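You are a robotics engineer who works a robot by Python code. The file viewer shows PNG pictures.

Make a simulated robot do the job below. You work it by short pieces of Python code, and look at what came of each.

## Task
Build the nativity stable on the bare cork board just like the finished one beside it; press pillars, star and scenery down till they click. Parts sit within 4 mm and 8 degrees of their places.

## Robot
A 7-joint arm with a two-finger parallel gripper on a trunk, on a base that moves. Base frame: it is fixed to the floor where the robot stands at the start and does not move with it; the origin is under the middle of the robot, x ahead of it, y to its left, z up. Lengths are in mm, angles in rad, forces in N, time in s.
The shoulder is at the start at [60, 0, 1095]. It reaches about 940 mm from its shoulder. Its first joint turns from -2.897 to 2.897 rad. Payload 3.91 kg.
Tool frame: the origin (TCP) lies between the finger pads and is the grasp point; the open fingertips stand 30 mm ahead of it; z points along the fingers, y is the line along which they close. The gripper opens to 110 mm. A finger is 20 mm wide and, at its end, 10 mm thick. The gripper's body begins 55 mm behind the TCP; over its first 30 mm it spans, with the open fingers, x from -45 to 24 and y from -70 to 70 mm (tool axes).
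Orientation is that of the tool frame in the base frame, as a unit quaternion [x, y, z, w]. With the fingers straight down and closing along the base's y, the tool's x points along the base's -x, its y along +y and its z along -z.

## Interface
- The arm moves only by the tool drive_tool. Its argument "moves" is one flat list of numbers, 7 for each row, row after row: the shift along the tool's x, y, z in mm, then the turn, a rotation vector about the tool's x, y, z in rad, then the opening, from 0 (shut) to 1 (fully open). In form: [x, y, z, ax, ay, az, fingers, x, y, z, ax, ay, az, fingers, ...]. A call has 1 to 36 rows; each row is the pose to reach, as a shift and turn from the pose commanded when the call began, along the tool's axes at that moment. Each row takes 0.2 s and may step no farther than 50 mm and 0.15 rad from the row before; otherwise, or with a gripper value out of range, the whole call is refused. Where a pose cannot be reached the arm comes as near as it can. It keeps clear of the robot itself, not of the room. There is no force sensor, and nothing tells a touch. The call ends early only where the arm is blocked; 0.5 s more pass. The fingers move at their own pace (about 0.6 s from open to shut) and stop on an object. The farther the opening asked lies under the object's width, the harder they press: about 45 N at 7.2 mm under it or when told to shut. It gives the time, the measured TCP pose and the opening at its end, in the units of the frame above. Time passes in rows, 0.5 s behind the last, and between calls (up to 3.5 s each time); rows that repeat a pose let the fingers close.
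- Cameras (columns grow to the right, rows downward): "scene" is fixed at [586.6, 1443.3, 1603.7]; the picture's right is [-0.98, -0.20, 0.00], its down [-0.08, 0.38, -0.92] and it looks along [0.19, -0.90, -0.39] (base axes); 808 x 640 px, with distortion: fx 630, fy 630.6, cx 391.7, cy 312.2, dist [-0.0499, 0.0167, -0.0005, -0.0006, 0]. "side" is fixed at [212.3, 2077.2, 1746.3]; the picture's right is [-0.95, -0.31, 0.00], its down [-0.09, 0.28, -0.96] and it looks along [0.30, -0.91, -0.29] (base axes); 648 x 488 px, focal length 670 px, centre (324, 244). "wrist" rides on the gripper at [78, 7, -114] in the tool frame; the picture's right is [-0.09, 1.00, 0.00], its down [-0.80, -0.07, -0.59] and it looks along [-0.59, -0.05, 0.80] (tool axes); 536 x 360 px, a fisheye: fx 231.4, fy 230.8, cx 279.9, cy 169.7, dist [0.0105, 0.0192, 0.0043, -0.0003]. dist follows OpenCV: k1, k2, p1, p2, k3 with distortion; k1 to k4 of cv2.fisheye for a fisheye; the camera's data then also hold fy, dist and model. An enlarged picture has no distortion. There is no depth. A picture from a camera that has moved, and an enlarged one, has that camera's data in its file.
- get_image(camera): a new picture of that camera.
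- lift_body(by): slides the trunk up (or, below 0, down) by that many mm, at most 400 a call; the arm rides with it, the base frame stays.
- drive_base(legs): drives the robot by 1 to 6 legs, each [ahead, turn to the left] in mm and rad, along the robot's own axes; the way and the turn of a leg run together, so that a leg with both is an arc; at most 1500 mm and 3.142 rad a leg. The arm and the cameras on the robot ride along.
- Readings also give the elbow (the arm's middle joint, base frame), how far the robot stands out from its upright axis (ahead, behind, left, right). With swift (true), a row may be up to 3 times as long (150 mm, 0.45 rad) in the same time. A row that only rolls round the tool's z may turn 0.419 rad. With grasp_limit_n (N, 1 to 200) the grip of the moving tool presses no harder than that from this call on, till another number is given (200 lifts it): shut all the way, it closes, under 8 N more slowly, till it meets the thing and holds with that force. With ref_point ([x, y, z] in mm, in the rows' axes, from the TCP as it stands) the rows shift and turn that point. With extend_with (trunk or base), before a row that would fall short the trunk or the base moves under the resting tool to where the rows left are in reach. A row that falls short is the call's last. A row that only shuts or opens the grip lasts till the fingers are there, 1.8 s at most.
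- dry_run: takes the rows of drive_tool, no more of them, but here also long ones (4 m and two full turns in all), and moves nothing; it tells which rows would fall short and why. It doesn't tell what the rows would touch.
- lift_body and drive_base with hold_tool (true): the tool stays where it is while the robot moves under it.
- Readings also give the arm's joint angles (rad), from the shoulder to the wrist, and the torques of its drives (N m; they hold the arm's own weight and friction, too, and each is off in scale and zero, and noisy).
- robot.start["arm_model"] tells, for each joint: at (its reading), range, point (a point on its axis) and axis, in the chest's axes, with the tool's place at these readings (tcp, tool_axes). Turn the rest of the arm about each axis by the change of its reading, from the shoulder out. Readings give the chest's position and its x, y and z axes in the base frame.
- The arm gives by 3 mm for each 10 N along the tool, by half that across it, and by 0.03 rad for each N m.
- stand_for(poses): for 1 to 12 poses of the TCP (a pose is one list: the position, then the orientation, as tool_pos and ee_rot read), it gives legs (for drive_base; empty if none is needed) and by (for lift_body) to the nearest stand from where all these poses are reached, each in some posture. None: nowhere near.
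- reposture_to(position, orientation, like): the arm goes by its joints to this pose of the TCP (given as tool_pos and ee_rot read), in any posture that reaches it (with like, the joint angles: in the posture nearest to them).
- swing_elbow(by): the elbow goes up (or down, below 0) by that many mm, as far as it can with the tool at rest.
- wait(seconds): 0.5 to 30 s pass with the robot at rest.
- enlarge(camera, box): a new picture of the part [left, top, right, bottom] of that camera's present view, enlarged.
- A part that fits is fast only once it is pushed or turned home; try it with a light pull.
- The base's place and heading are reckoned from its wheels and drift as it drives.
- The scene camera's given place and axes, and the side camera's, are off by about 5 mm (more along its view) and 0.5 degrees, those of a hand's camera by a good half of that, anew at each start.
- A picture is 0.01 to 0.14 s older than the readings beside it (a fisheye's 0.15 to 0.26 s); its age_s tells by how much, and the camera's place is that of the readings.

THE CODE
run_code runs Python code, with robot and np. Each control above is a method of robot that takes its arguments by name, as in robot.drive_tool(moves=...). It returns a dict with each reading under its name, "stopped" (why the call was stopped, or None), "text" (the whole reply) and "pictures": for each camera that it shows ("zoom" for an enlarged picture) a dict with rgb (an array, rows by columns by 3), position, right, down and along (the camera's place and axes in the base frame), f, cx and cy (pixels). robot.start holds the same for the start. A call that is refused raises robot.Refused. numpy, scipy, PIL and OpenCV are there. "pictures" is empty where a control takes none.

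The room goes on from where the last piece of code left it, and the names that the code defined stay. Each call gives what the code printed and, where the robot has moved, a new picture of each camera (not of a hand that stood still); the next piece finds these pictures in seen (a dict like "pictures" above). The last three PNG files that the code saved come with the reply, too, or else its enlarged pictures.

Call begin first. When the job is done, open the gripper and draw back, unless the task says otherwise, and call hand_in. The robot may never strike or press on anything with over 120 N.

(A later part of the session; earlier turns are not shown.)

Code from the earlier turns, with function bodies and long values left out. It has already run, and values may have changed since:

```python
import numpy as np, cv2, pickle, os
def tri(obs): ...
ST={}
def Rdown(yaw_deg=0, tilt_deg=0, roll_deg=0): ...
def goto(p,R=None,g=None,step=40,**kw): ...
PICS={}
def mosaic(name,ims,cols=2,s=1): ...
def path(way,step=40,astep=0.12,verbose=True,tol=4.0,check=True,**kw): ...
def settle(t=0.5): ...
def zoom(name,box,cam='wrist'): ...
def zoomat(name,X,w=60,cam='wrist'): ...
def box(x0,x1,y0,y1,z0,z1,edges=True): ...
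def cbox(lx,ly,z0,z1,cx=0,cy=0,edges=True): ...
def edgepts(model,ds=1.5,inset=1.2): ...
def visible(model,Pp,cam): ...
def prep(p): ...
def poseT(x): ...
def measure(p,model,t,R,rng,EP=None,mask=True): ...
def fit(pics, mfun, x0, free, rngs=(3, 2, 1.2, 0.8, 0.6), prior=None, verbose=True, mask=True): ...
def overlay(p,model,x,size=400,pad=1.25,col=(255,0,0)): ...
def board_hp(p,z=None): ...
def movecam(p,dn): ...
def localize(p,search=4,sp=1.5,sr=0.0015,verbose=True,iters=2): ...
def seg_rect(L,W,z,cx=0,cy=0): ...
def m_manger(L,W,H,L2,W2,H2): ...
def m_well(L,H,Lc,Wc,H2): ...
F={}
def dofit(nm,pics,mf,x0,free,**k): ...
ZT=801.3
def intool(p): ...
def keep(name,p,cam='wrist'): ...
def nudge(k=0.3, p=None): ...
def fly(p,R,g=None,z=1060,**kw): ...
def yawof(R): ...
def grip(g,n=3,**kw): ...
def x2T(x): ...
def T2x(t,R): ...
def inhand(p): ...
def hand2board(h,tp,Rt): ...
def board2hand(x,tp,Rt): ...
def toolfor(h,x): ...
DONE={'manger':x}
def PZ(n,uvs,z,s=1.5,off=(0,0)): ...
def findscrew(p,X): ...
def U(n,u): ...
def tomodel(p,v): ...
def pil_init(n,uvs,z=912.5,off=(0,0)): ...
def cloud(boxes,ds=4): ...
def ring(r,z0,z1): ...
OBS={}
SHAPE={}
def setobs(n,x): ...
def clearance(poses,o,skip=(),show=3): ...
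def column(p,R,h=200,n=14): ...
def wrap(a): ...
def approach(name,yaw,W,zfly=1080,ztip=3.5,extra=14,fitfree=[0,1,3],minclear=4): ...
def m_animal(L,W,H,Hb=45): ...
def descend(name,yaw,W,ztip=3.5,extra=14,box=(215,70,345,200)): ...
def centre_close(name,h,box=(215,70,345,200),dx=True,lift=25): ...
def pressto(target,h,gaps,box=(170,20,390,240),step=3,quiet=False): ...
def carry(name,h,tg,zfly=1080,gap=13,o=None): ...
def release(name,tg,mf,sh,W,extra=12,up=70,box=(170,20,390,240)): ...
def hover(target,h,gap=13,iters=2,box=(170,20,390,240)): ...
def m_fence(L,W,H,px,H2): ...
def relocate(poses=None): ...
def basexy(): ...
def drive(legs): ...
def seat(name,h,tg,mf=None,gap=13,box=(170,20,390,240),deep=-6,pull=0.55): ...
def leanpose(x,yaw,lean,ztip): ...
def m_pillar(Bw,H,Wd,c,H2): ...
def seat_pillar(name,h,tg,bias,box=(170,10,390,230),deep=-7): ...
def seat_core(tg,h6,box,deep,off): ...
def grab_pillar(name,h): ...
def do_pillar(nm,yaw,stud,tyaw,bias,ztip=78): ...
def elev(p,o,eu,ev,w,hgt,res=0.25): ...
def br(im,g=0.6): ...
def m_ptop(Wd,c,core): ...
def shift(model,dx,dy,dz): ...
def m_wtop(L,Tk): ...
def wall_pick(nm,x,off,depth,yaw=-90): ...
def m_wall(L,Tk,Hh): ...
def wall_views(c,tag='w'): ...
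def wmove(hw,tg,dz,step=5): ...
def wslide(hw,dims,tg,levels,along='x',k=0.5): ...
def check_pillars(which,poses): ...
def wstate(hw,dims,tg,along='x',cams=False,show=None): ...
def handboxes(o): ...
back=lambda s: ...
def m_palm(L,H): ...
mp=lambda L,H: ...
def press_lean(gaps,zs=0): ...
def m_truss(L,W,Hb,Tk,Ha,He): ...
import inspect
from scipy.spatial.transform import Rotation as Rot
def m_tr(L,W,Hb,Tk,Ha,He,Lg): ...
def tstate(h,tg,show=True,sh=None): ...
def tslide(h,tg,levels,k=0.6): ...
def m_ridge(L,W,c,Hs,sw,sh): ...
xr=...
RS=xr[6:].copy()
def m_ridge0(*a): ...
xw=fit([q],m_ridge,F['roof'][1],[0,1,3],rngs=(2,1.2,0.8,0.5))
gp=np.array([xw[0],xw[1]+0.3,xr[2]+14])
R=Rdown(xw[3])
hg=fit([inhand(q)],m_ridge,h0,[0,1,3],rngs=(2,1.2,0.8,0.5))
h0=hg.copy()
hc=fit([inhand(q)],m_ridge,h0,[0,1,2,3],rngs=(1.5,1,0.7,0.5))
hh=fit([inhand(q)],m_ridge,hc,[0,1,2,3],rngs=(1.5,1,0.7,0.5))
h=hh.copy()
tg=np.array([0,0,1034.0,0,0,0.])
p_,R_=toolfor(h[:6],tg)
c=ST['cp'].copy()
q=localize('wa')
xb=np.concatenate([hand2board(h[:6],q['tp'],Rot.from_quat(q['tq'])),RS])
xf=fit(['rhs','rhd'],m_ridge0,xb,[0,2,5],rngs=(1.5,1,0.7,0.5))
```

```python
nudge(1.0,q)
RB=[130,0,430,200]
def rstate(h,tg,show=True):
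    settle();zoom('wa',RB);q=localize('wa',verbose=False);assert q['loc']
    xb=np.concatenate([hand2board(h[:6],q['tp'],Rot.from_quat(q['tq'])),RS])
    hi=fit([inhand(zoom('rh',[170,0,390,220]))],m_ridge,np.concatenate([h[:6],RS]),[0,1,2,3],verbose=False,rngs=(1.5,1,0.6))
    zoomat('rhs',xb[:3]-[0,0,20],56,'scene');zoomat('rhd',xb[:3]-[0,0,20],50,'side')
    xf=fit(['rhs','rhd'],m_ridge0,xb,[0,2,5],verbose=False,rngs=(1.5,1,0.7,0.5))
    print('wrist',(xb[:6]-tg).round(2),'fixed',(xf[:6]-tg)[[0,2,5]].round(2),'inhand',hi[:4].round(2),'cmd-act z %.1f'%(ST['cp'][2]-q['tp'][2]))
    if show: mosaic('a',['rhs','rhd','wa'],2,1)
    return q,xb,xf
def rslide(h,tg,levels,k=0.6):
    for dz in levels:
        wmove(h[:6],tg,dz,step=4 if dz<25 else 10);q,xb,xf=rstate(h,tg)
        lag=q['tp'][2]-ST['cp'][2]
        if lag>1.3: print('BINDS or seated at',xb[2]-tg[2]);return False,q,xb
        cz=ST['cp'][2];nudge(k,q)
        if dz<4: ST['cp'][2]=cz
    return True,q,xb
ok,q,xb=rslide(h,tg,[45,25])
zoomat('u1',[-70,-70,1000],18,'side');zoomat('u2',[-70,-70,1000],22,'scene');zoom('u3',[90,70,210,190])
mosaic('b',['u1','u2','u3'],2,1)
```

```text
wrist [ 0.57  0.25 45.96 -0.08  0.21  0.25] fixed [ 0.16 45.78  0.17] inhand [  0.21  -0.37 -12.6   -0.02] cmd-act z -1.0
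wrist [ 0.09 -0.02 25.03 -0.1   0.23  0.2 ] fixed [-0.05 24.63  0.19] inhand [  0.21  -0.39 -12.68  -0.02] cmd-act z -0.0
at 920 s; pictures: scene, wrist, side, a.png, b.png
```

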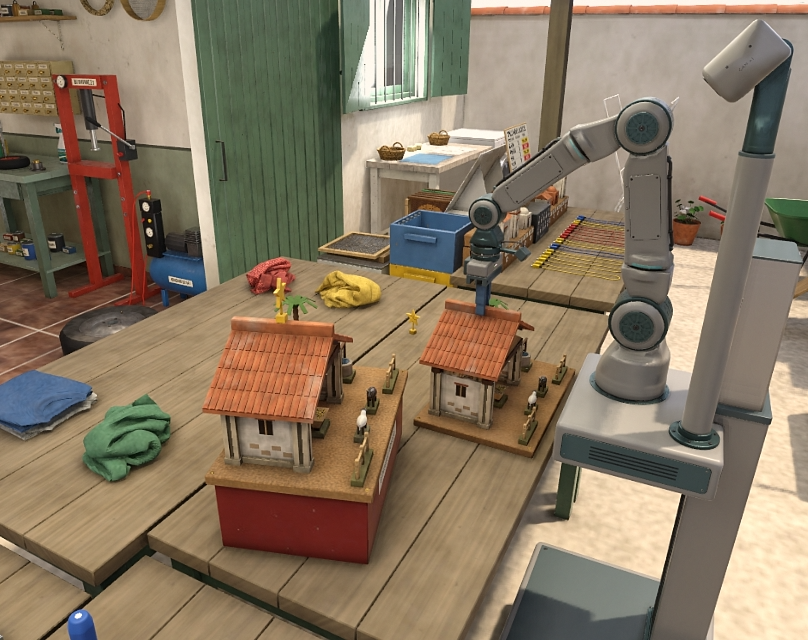

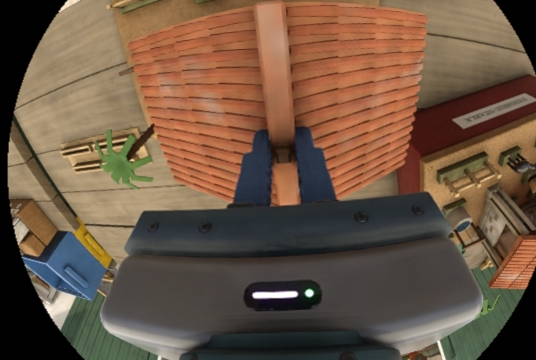

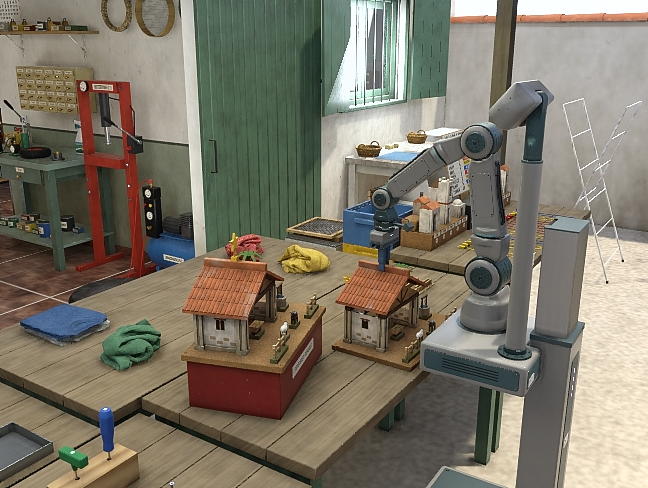

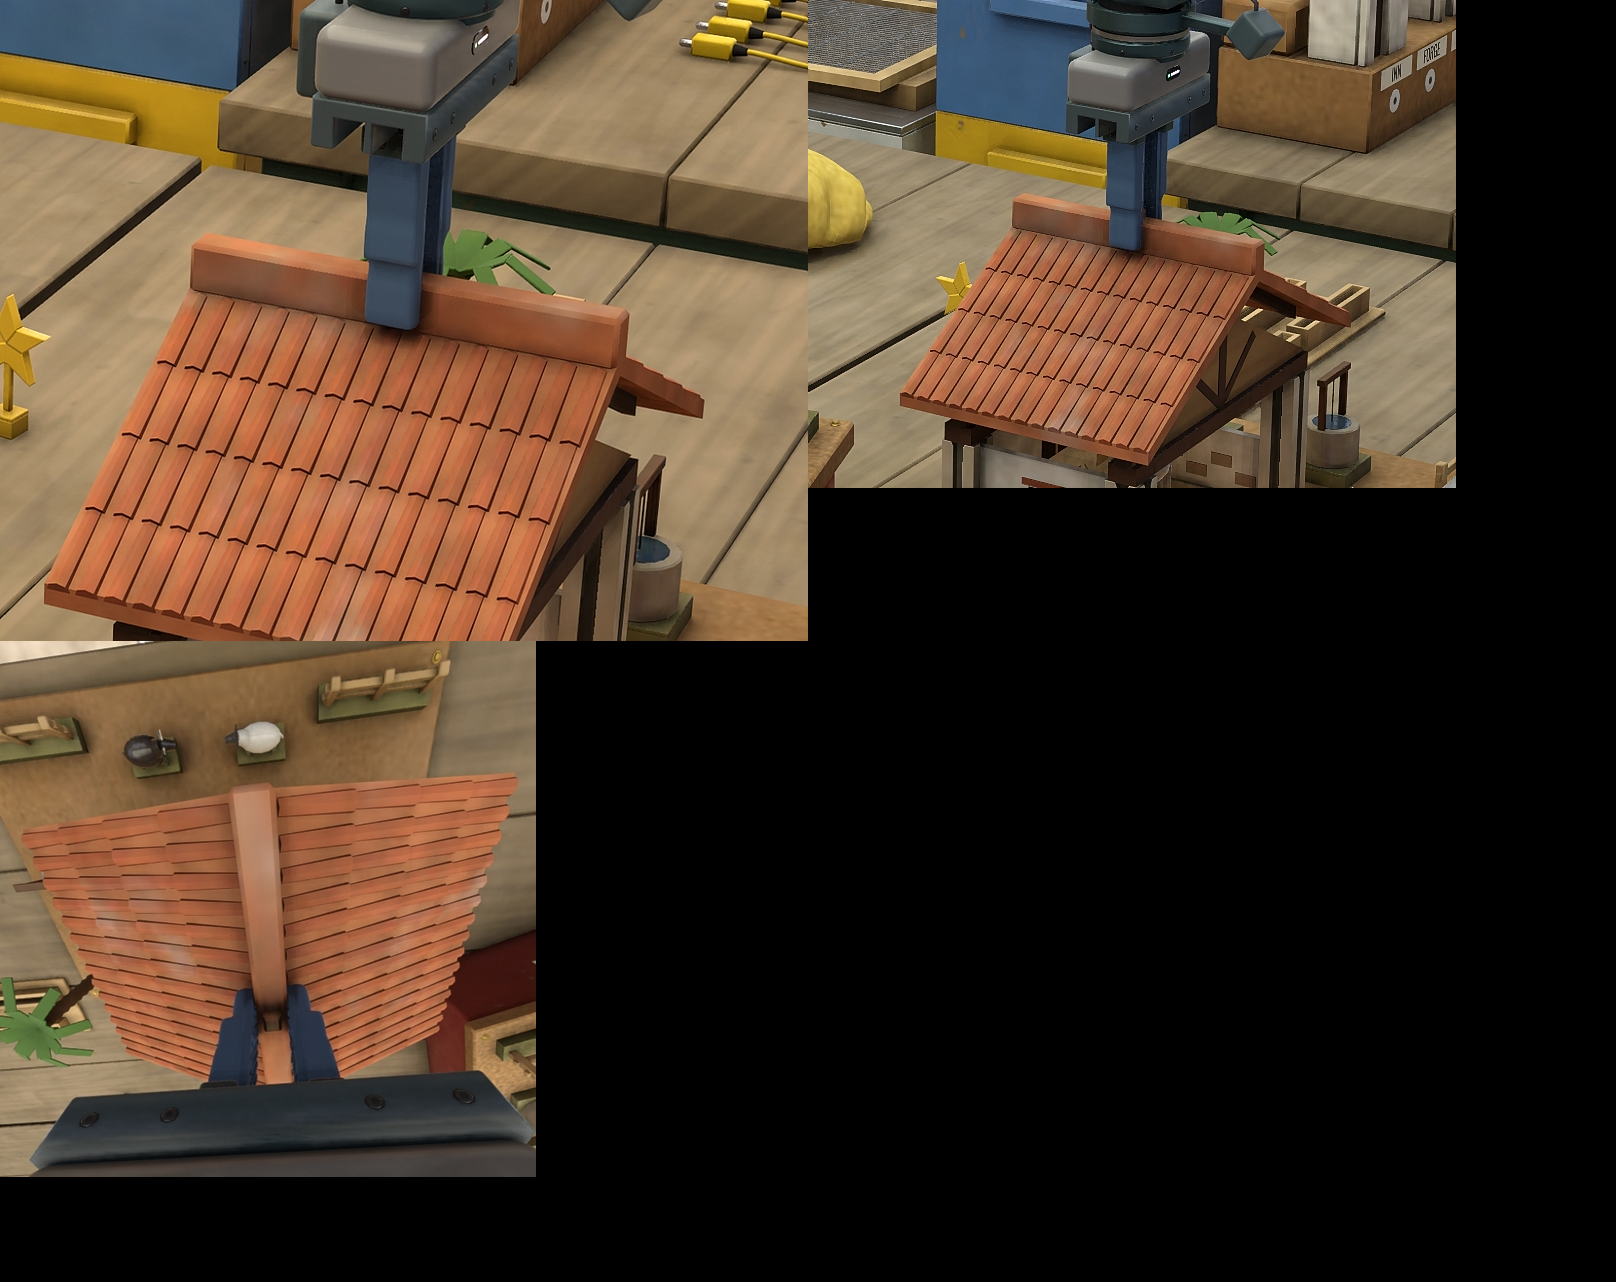

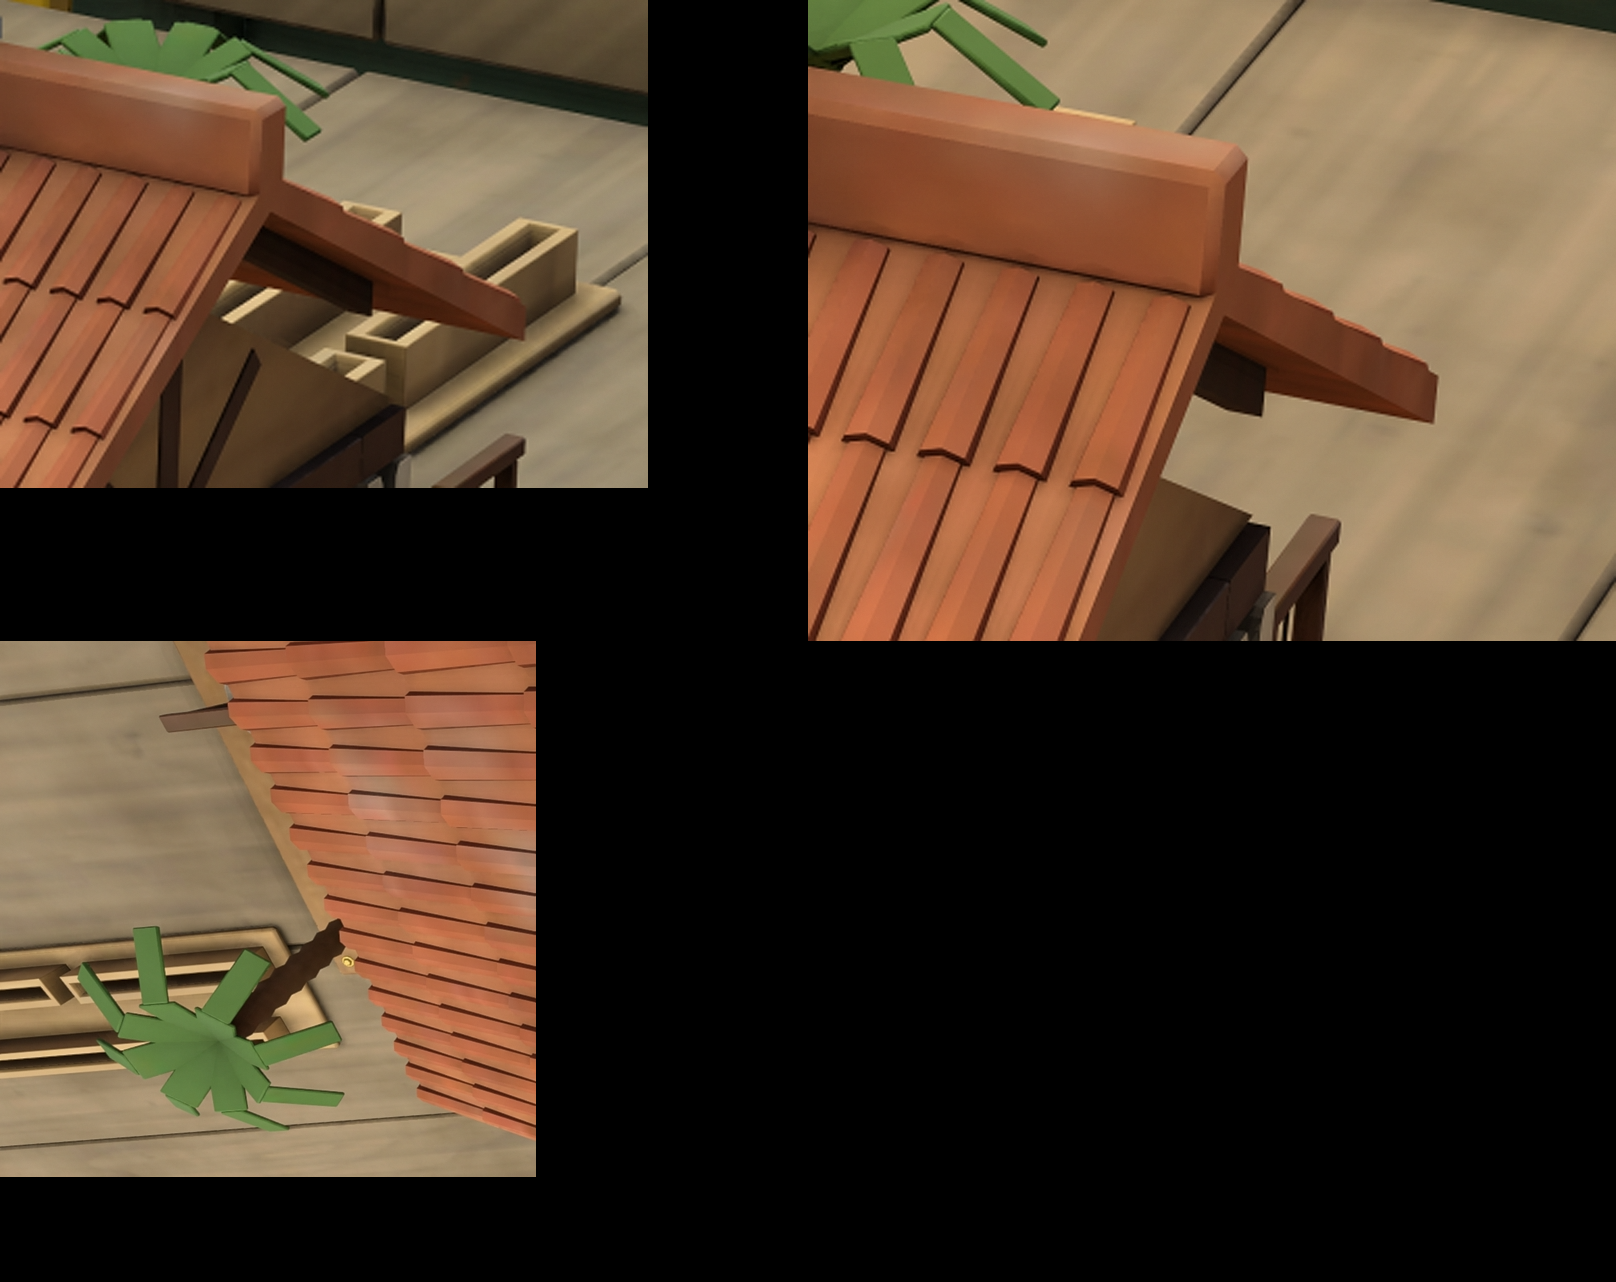

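```python
tg[1]=-0.3;h[2]=-12.6
ok,q,xb=rslide(h,tg,[14,10,7,4.5,2.5,0.5,-1.5,-3],k=0.5)
```

```text
wrist [-0.21  0.05 13.73 -0.09  0.   -0.44] fixed [-0.46 13.62 -0.48] inhand [  0.22  -0.37 -12.44  -0.01] cmd-act z 0.3
wrist [ 0.38  0.25  9.69 -0.09 -0.23  0.04] fixed [-0.06  9.85 -0.02] inhand [  0.2   -0.38 -12.72  -0.01] cmd-act z 0.3
wrist [-0.26 -0.12  7.34 -0.08 -0.19  0.01] fixed [-0.46  7.21 -0.02] inhand [  0.21  -0.37 -12.56  -0.01] cmd-act z -0.3
wrist [0.15 0.24 4.39 0.29 0.1  0.04] fixed [-0.2   4.45 -0.07] inhand [  0.21  -0.38 -12.61  -0.01] cmd-act z 0.1
wrist [0.17 0.38 2.35 0.27 0.09 0.03] fixed [-0.26  2.47 -0.06] inhand [  0.21  -0.38 -12.59  -0.01] cmd-act z 0.2
wrist [ 0.01 -0.83  0.31  0.27  0.08  0.04] fixed [-0.57  0.47 -0.06] inhand [  0.22  -0.38 -12.53  -0.01] cmd-act z 0.2
wrist [-0.28  0.18 -0.46 -0.19 -0.04 -0.22] fixed [-0.54 -0.47 -0.25] inhand [  0.21  -0.38 -12.6   -0.01] cmd-act z -1.0
wrist [-0.25  0.16 -0.54 -0.17 -0.03 -0.23] fixed [-0.47 -0.57 -0.25] inhand [  0.22  -0.37 -12.54  -0.  ] cmd-act z -2.5
BINDS or seated at -0.5427416367442675
at 929 s; pictures: scene, wrist, side, a.png
```

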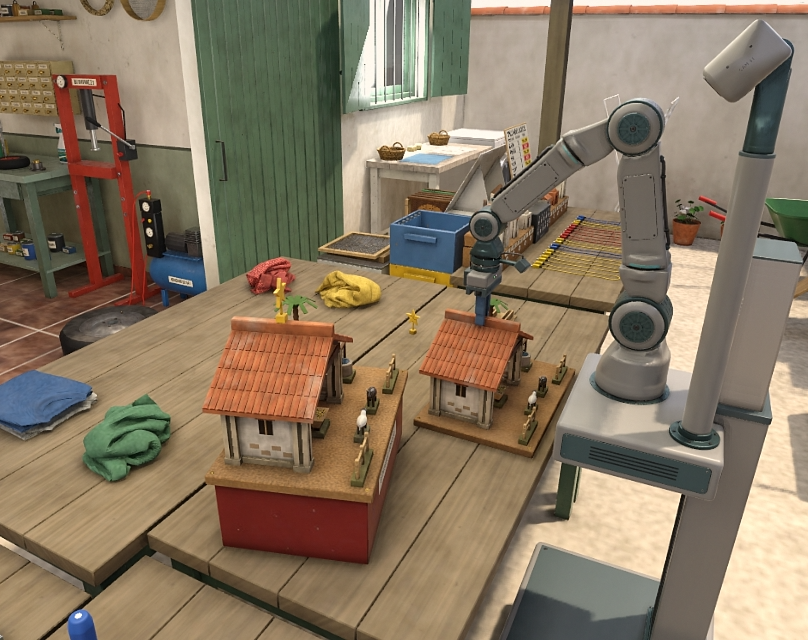

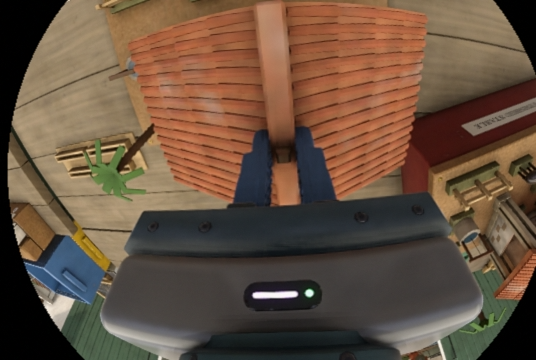

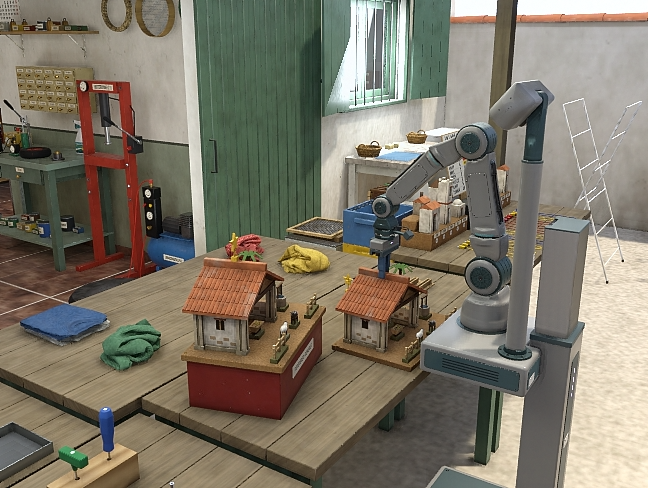

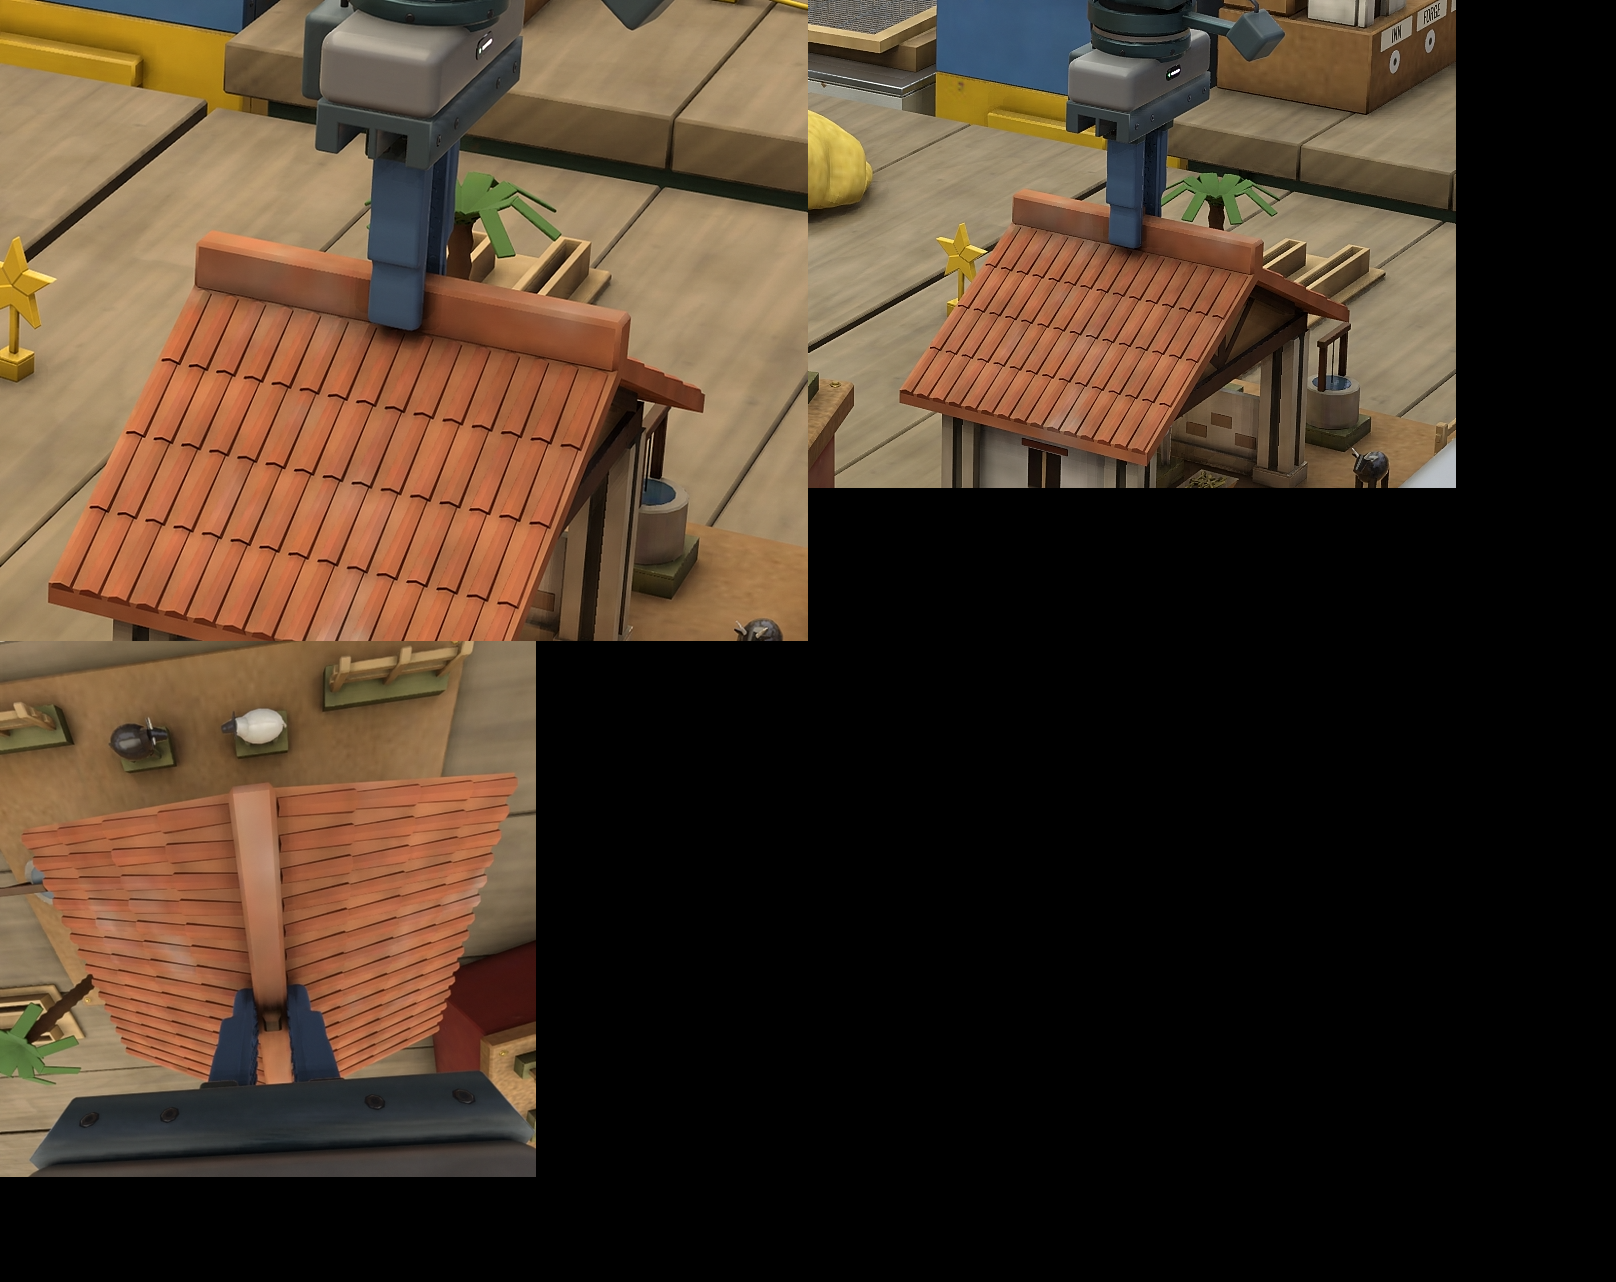

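```python
goto(ST['cp']+[0,0,2.0],tol=None,check=False,verbose=False);q,xb,xf=rstate(h,tg,show=False)
grip(38/110,3,tol=None,verbose=False)
goto(ST['cp']+[0,0,50],step=15,verbose=False);settle();zoom('rf0',[150,0,410,220]);q=localize('rf0');nudge(1.0,q)
zoomat('rhs',[0,0,1020],52,'scene');zoomat('rhd',[0,0,1020],45,'side')
x=fit(['rf0','rhs','rhd'],m_ridge,[*tg,*RS],[0,1,2,3,5],rngs=(1.5,1,0.7,0.5));DONE['roof']=x
mosaic('a',[overlay(PICS[k],m_ridge,x,600,1.15) for k in ['rf0','rhs','rhd']],2,1)
SH=SHAPE['roof'];OBS['roof']=SH+[0,0,1033.5-103]
```

```text
wrist [-0.37  0.24 -0.45 -0.15 -0.03 -0.23] fixed [-0.42 -0.55 -0.22] inhand [  0.22  -0.36 -12.46   0.01] cmd-act z -0.5
loc n 126 d [0.53 0.34 0.95] [-0.02  0.03 -0.04] med px 0.09
fit [  -0.32   -0.05 1033.51   -0.07    0.     -0.26  180.59   16.19    2.     20.5     9.4     8.03] n [491, 573, 573] med 0.08
at 932 s; pictures: scene, wrist, side, a.png
```

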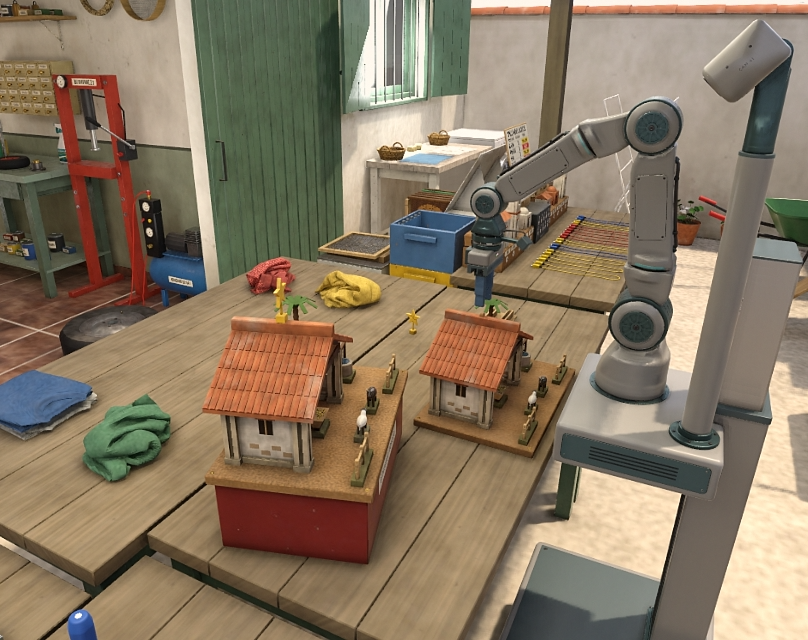

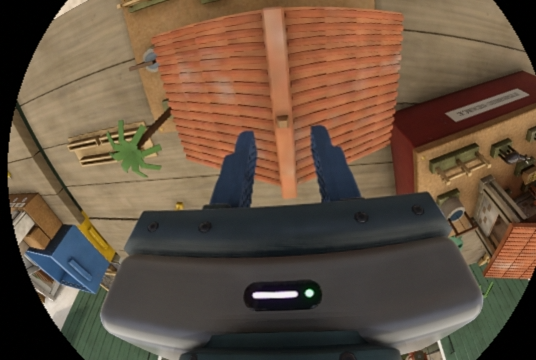

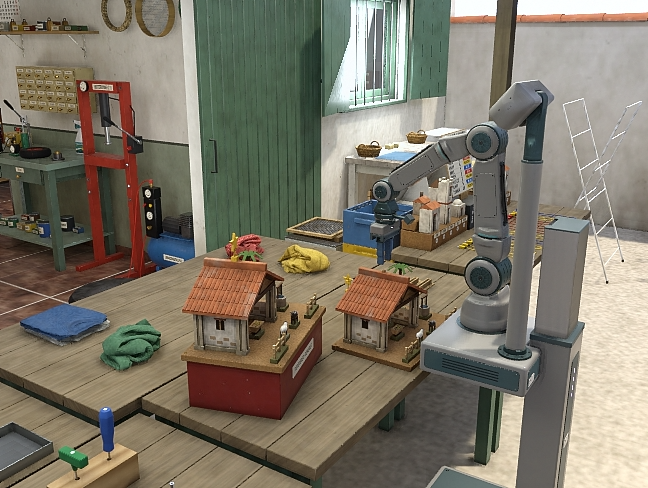

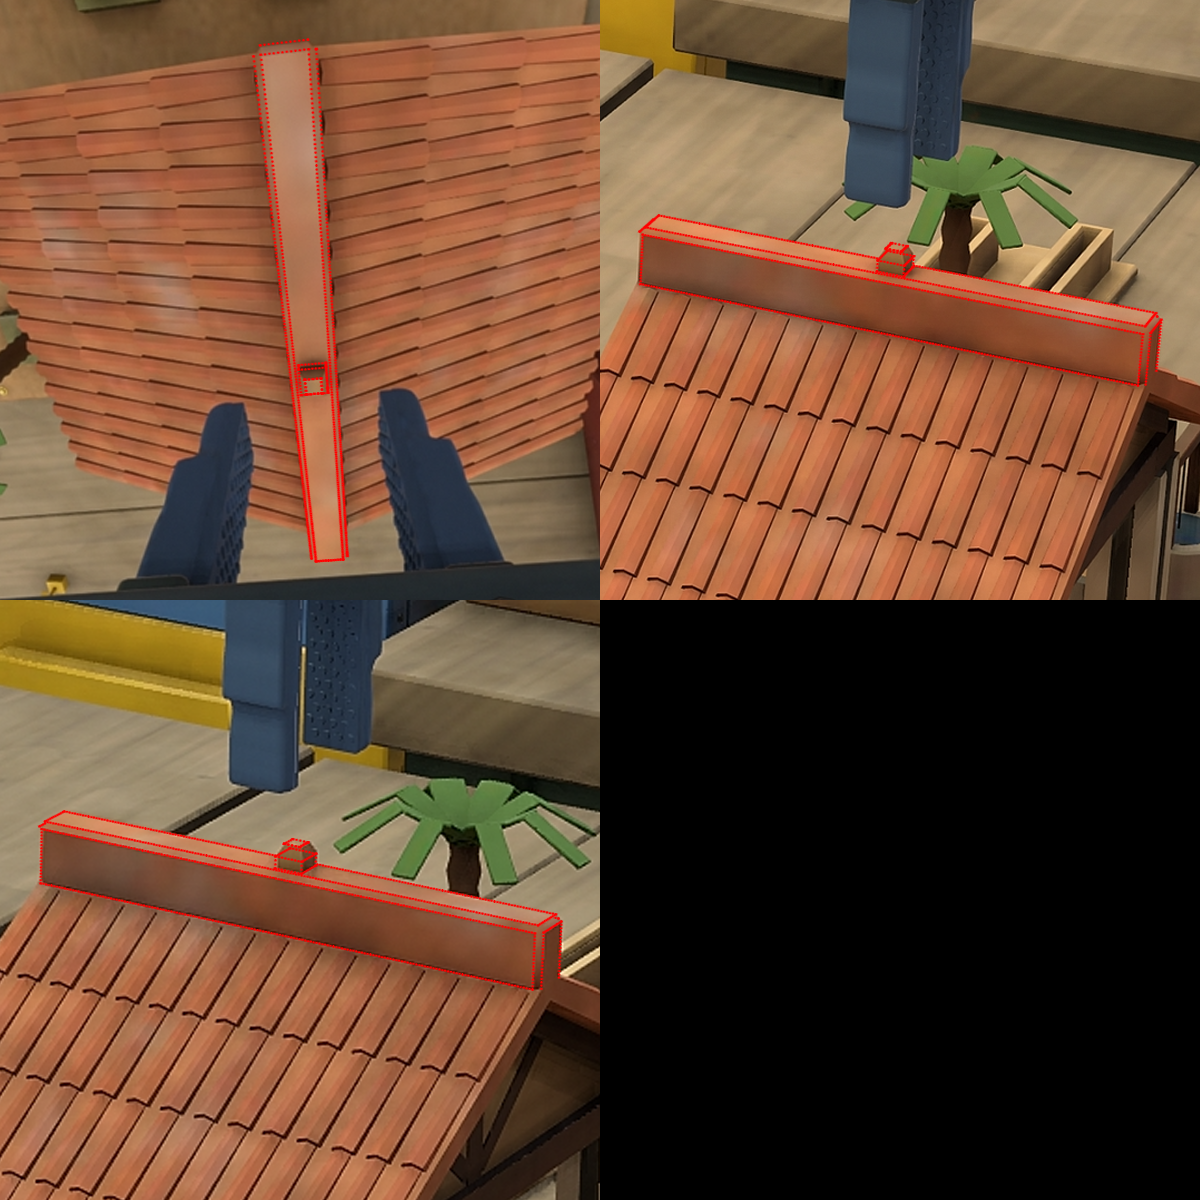

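```python
path([([0,0,1125],Rdown(0),38/110),([190,-190,1110],Rdown(-5),1),([270,-260,1000],Rdown(-5),1)],tol=8);settle()
zoomat('sa0',[311,-296,840],60)
path([([300,-250,960],Rdown(-5),1)],tol=8);settle();zoomat('sa1',[311,-296,840],60)
path([([270,-335,960],Rdown(-5),1)],tol=8);settle();zoomat('sa2',[311,-296,840],60)
path([([280,-320,950],Rdown(50),1)],tol=8);settle();zoomat('sa3',[311,-296,840],60)
mosaic('a',['sa0','sa1','sa2','sa3'],2,1)
```

```text
t 935.2 p [ 268.472 -261.017  997.007] err [-1.528 -1.017 -2.993] rerr(deg) [0.1  0.12 0.08] open 109.9 q [0.386, 0.904, -0.049, 1.058, 0.044, 1.183, -0.33]
t 936.6 p [ 298.014 -249.203  959.107] err [-1.986  0.797 -0.893] rerr(deg) [ 0.    0.   -0.03] open 109.9 q [0.356, 1.026, -0.047, 0.93, 0.044, 1.185, -0.293]
t 938.2 p [ 270.251 -335.843  957.907] err [ 0.251 -0.843 -2.093] rerr(deg) [ 0.01 -0.11 -0.03] open 109.9 q [0.49, 1.061, -0.045, 0.859, 0.044, 1.22, -0.426]
t 941.0 p [ 279.692 -319.412  948.207] err [-0.308  0.588 -1.793] rerr(deg) [-0.06  0.1   0.03] open 109.9 q [0.536, 1.082, 0.131, 0.852, -0.124, 1.215, -1.286]
at 941 s; pictures: scene, wrist, side, a.png
```

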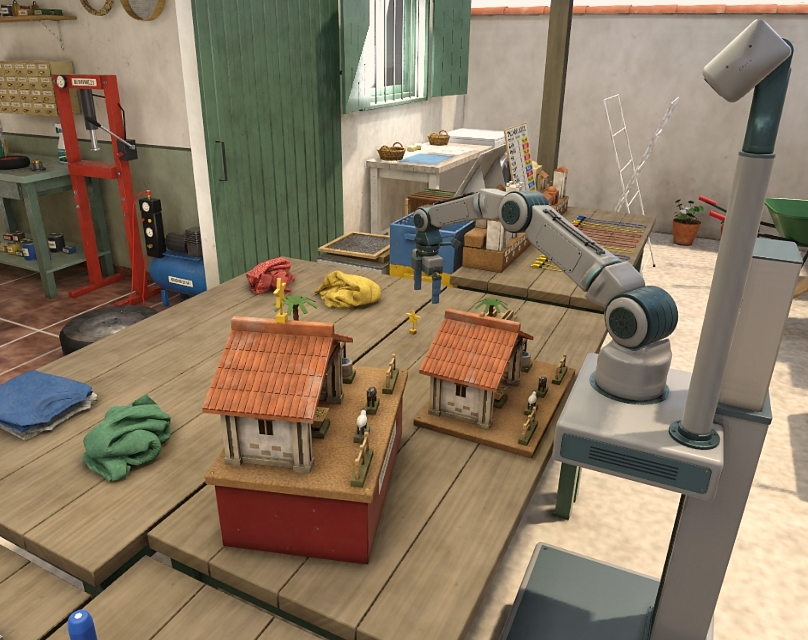

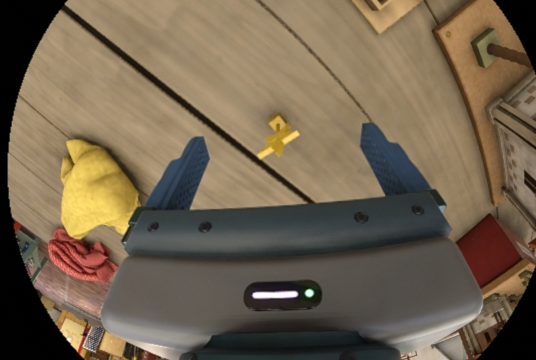

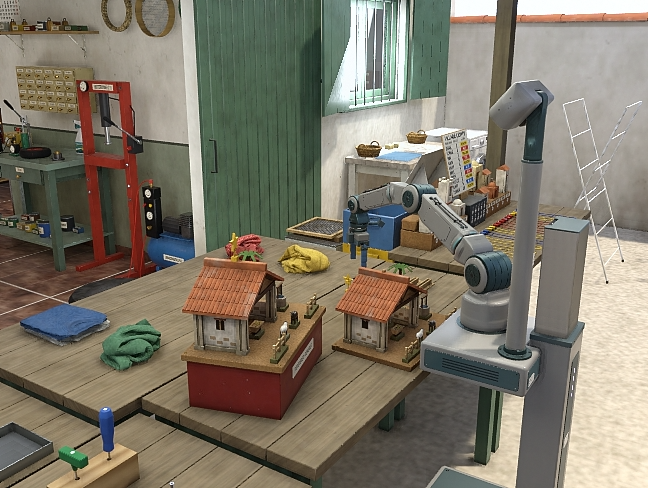

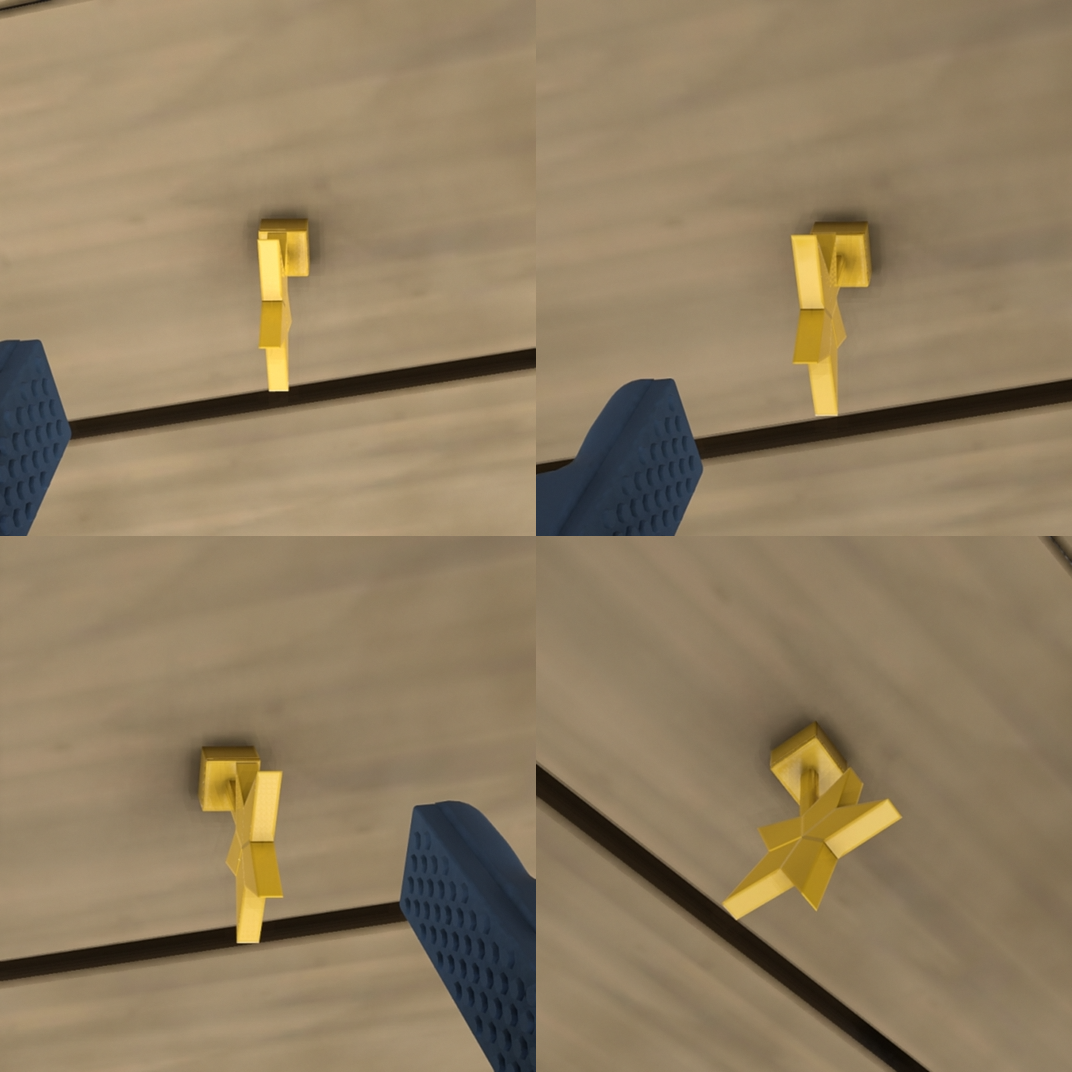

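```python
def starpts(zc,Ro,Ri):
    return [((Ro if i%2==0 else Ri)*np.sin(i*np.pi/5),zc+(Ro if i%2==0 else Ri)*np.cos(i*np.pi/5)) for i in range(10)]
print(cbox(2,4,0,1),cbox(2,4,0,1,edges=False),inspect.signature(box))
def m_star(B,Hb,zc,Ro,Ri,T):
    m=[cbox(B,B,0,Hb)];P=starpts(zc,Ro,Ri)
    zs=np.linspace(zc-Ro*0.809,zc+Ro,19)
    def xs_at(z):
        o=[]
        for i in range(10):
            (x0,z0),(x1,z1)=P[i],P[(i+1)%10]
            if (z0-z)*(z1-z)<0: o.append(x0+(x1-x0)*(z-z0)/(z1-z0))
        return sorted(o)
    for z0,z1 in zip(zs[:-1],zs[1:]):
        a,b=xs_at(z0+0.05),xs_at(z1-0.05)
        hi=min(a[-1],b[-1])-0.1;lo=max(a[2] if len(a)==4 else -99,b[2] if len(b)==4 else -99)+0.1
        if lo<-50: 
            if hi>0: m.append(cbox(2*hi,T-0.05,z0,z1,edges=False))
        elif hi>lo: m+=[box(lo,hi,-T/2+.03,T/2-.03,z0,z1,edges=False),box(-hi,-lo,-T/2+.03,T/2-.03,z0,z1,edges=False)]
    for i in range(10):
        (x0,z0),(x1,z1)=P[i],P[(i+1)%10]
        m+=[((x0,s*T/2,z0),(x1,s*T/2,z1)) for s in(1,-1)]+[((x0,-T/2,z0),(x0,T/2,z0))]
    return m
T1=tri([(PICS['sa0'],(270,348)),(PICS['sa1'],(806-536,362)),(PICS['sa2'],(270,897-536)),(PICS['sa3'],(822-536,900-536))]);print(T1)
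```

```text
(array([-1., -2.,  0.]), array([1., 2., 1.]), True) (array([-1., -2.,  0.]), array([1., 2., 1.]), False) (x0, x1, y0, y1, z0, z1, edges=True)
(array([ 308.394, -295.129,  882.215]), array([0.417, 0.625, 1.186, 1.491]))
at 941 s; pictures: none, as the robot has not moved
```

```python
SP=['sa0','sa1','sa2','sa3','ss','sd']
xs=fit(SP,m_star,[308.4,-295.2,ZT,-9,0,0,16,11,55,26,11,7],[0,1,2,3,6,7,8,9,10,11],rngs=(3,2,1.2,0.8,0.5))
xsw=fit(SP[:4],m_star,xs,[0,1,2,3,6,7,8,9,10,11],rngs=(1.2,0.8,0.5))
xsf=fit(SP[4:],m_star,xs,[0,1,2,3,6,7,8,9,10,11],rngs=(1.2,0.8,0.5))
mosaic('a',[overlay(PICS[k],m_star,xsw if k in SP[:4] else xsf,500,1.25) for k in SP],3,1)
```

```text
fit [ 310.35 -295.82  802.79   -9.7     0.      0.     15.85   10.78   51.88   25.98   10.88    5.98] n [204, 224, 237, 262, 138, 199] med 0.12
fit [ 310.24 -295.79  802.25   -9.66    0.      0.     15.8    11.99   52.09   25.81   10.7     6.01] n [216, 236, 236, 265] med 0.1
fit [ 312.18 -297.75  802.     -9.89    0.      0.     15.62    9.98   52.04   26.     10.87    5.78] n [254, 248] med 0.11
at 941 s; pictures: a.png
```

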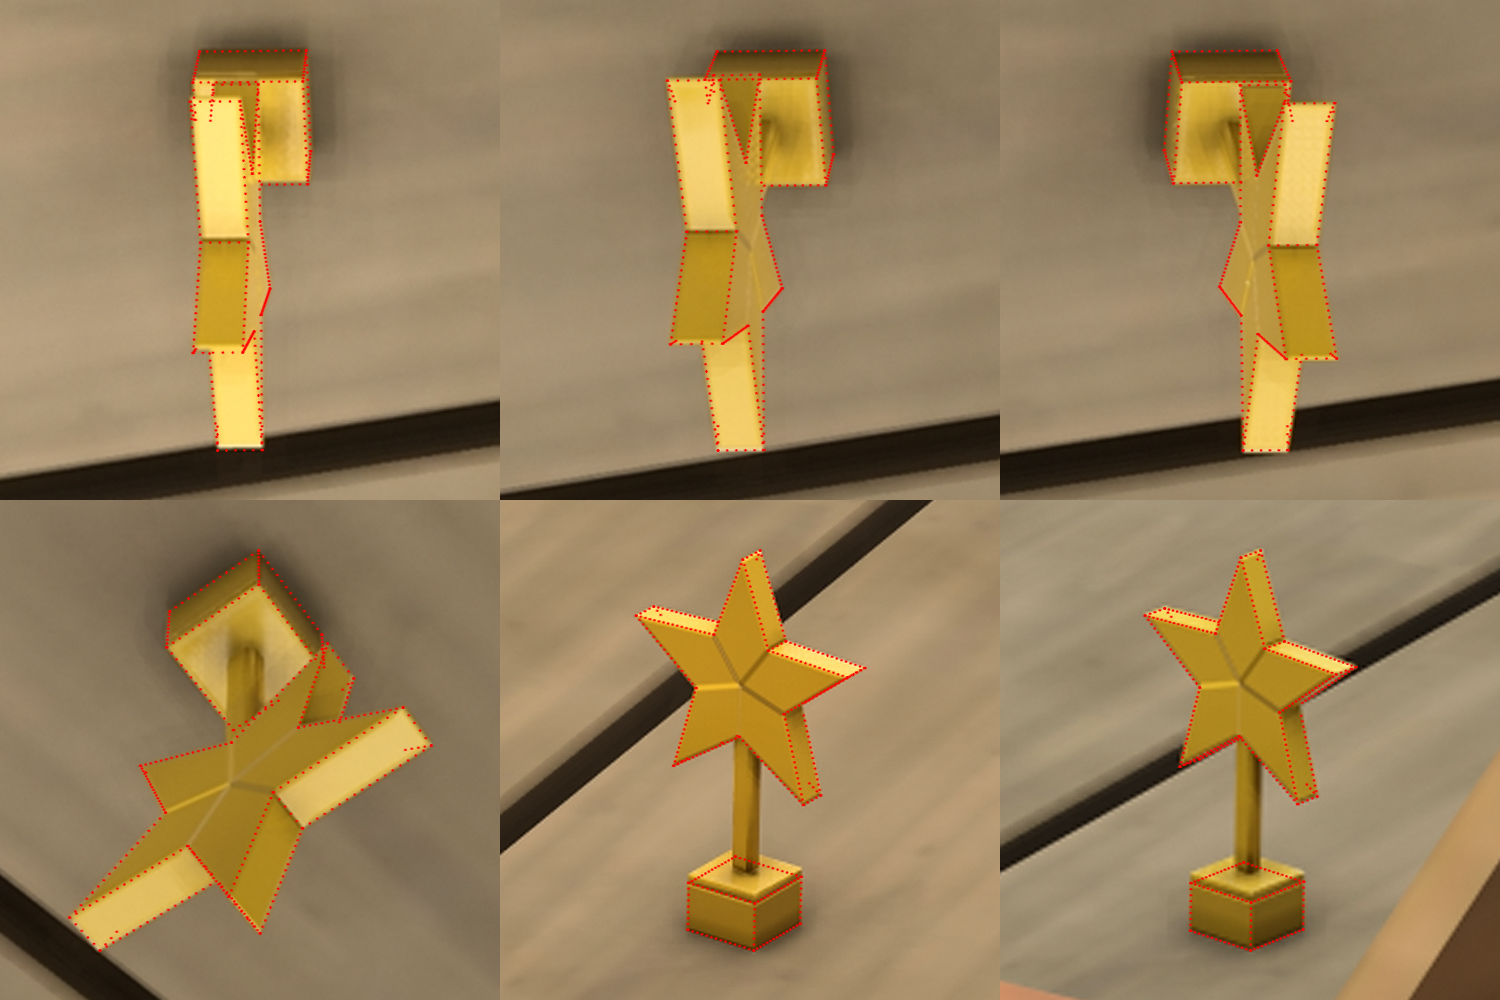

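```python
SS=np.array([16,12,52,26,10.9,6.])
x=np.array([*xsw[:6],*SS]);R=Rdown(x[3]);gp=np.array([x[0],x[1]+0.3,x[2]+33.8])
path([([gp[0],gp[1],950],R,40/110)],tol=6);settle();nudge(1.0)
goto([gp[0],gp[1],925],R,verbose=False);settle();q=zoom('sb',[215,50,345,190]);nudge(0.7,q)
xw=fit([q],m_star,x,[0,1,3],rngs=(2,1.2,0.8,0.5))
gp=np.array([xw[0],xw[1]+0.3,x[2]+33.8]);R=Rdown((xw[3]+x[3])/2)
goto([gp[0],gp[1],920],R,verbose=False);goto(gp+[0,0,8],R,step=12);settle()
SB=[200,70,360,225]
q=zoom('sg',SB);nudge(0.7,q)
h0=np.concatenate([board2hand(xw[:6],ST['cp'],ST['cR']),SS]);print(h0.round(2))
hg=fit([inhand(q)],m_star,h0,[0,1,3],rngs=(2,1.2,0.8,0.5));hg2=fit([inhand(q)],m_star,hg,[0,1,2,3],rngs=(1.2,0.8,0.5))
zoomat('sgs',[311,-296,850],22,'scene')
mosaic('a',[overlay(PICS['sb'],m_star,xw,500,1.3),overlay(inhand(q),m_star,hg2,500,1.3),'sg','sgs'],2,1)
```

```text
t 943.7 p [ 309.088 -294.792  948.107] err [-1.154  0.693 -1.893] rerr(deg) [ 0.    0.   -0.18] open 40.1 q [0.417, 1.155, -0.049, 0.695, 0.047, 1.292, -0.262]
fit [ 310.59 -295.57  802.25   -9.73    0.      0.     16.     12.     52.     26.     10.9     6.  ] n [215] med 0.06
t 947.6 p [ 311.384 -295.622  843.207] err [ 0.793 -0.352 -0.843] rerr(deg) [0.11 0.01 0.1 ] open 40.1 q [0.419, 1.304, -0.044, 0.695, 0.049, 1.143, -0.265]
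[ -0.7   -0.32 -41.28  -0.13  -0.1    0.02  16.    12.    52.    26.    10.9    6.  ]
fit [ -0.11  -0.84 -41.28  -0.53  -0.1    0.02  16.    12.    52.    26.    10.9    6.  ] n [222] med 0.09
fit [ -0.4   -0.81 -40.67  -0.51  -0.1    0.02  16.    12.    52.    26.    10.9    6.  ] n [221] med 0.09
at 948 s; pictures: scene, wrist, side, a.png
```

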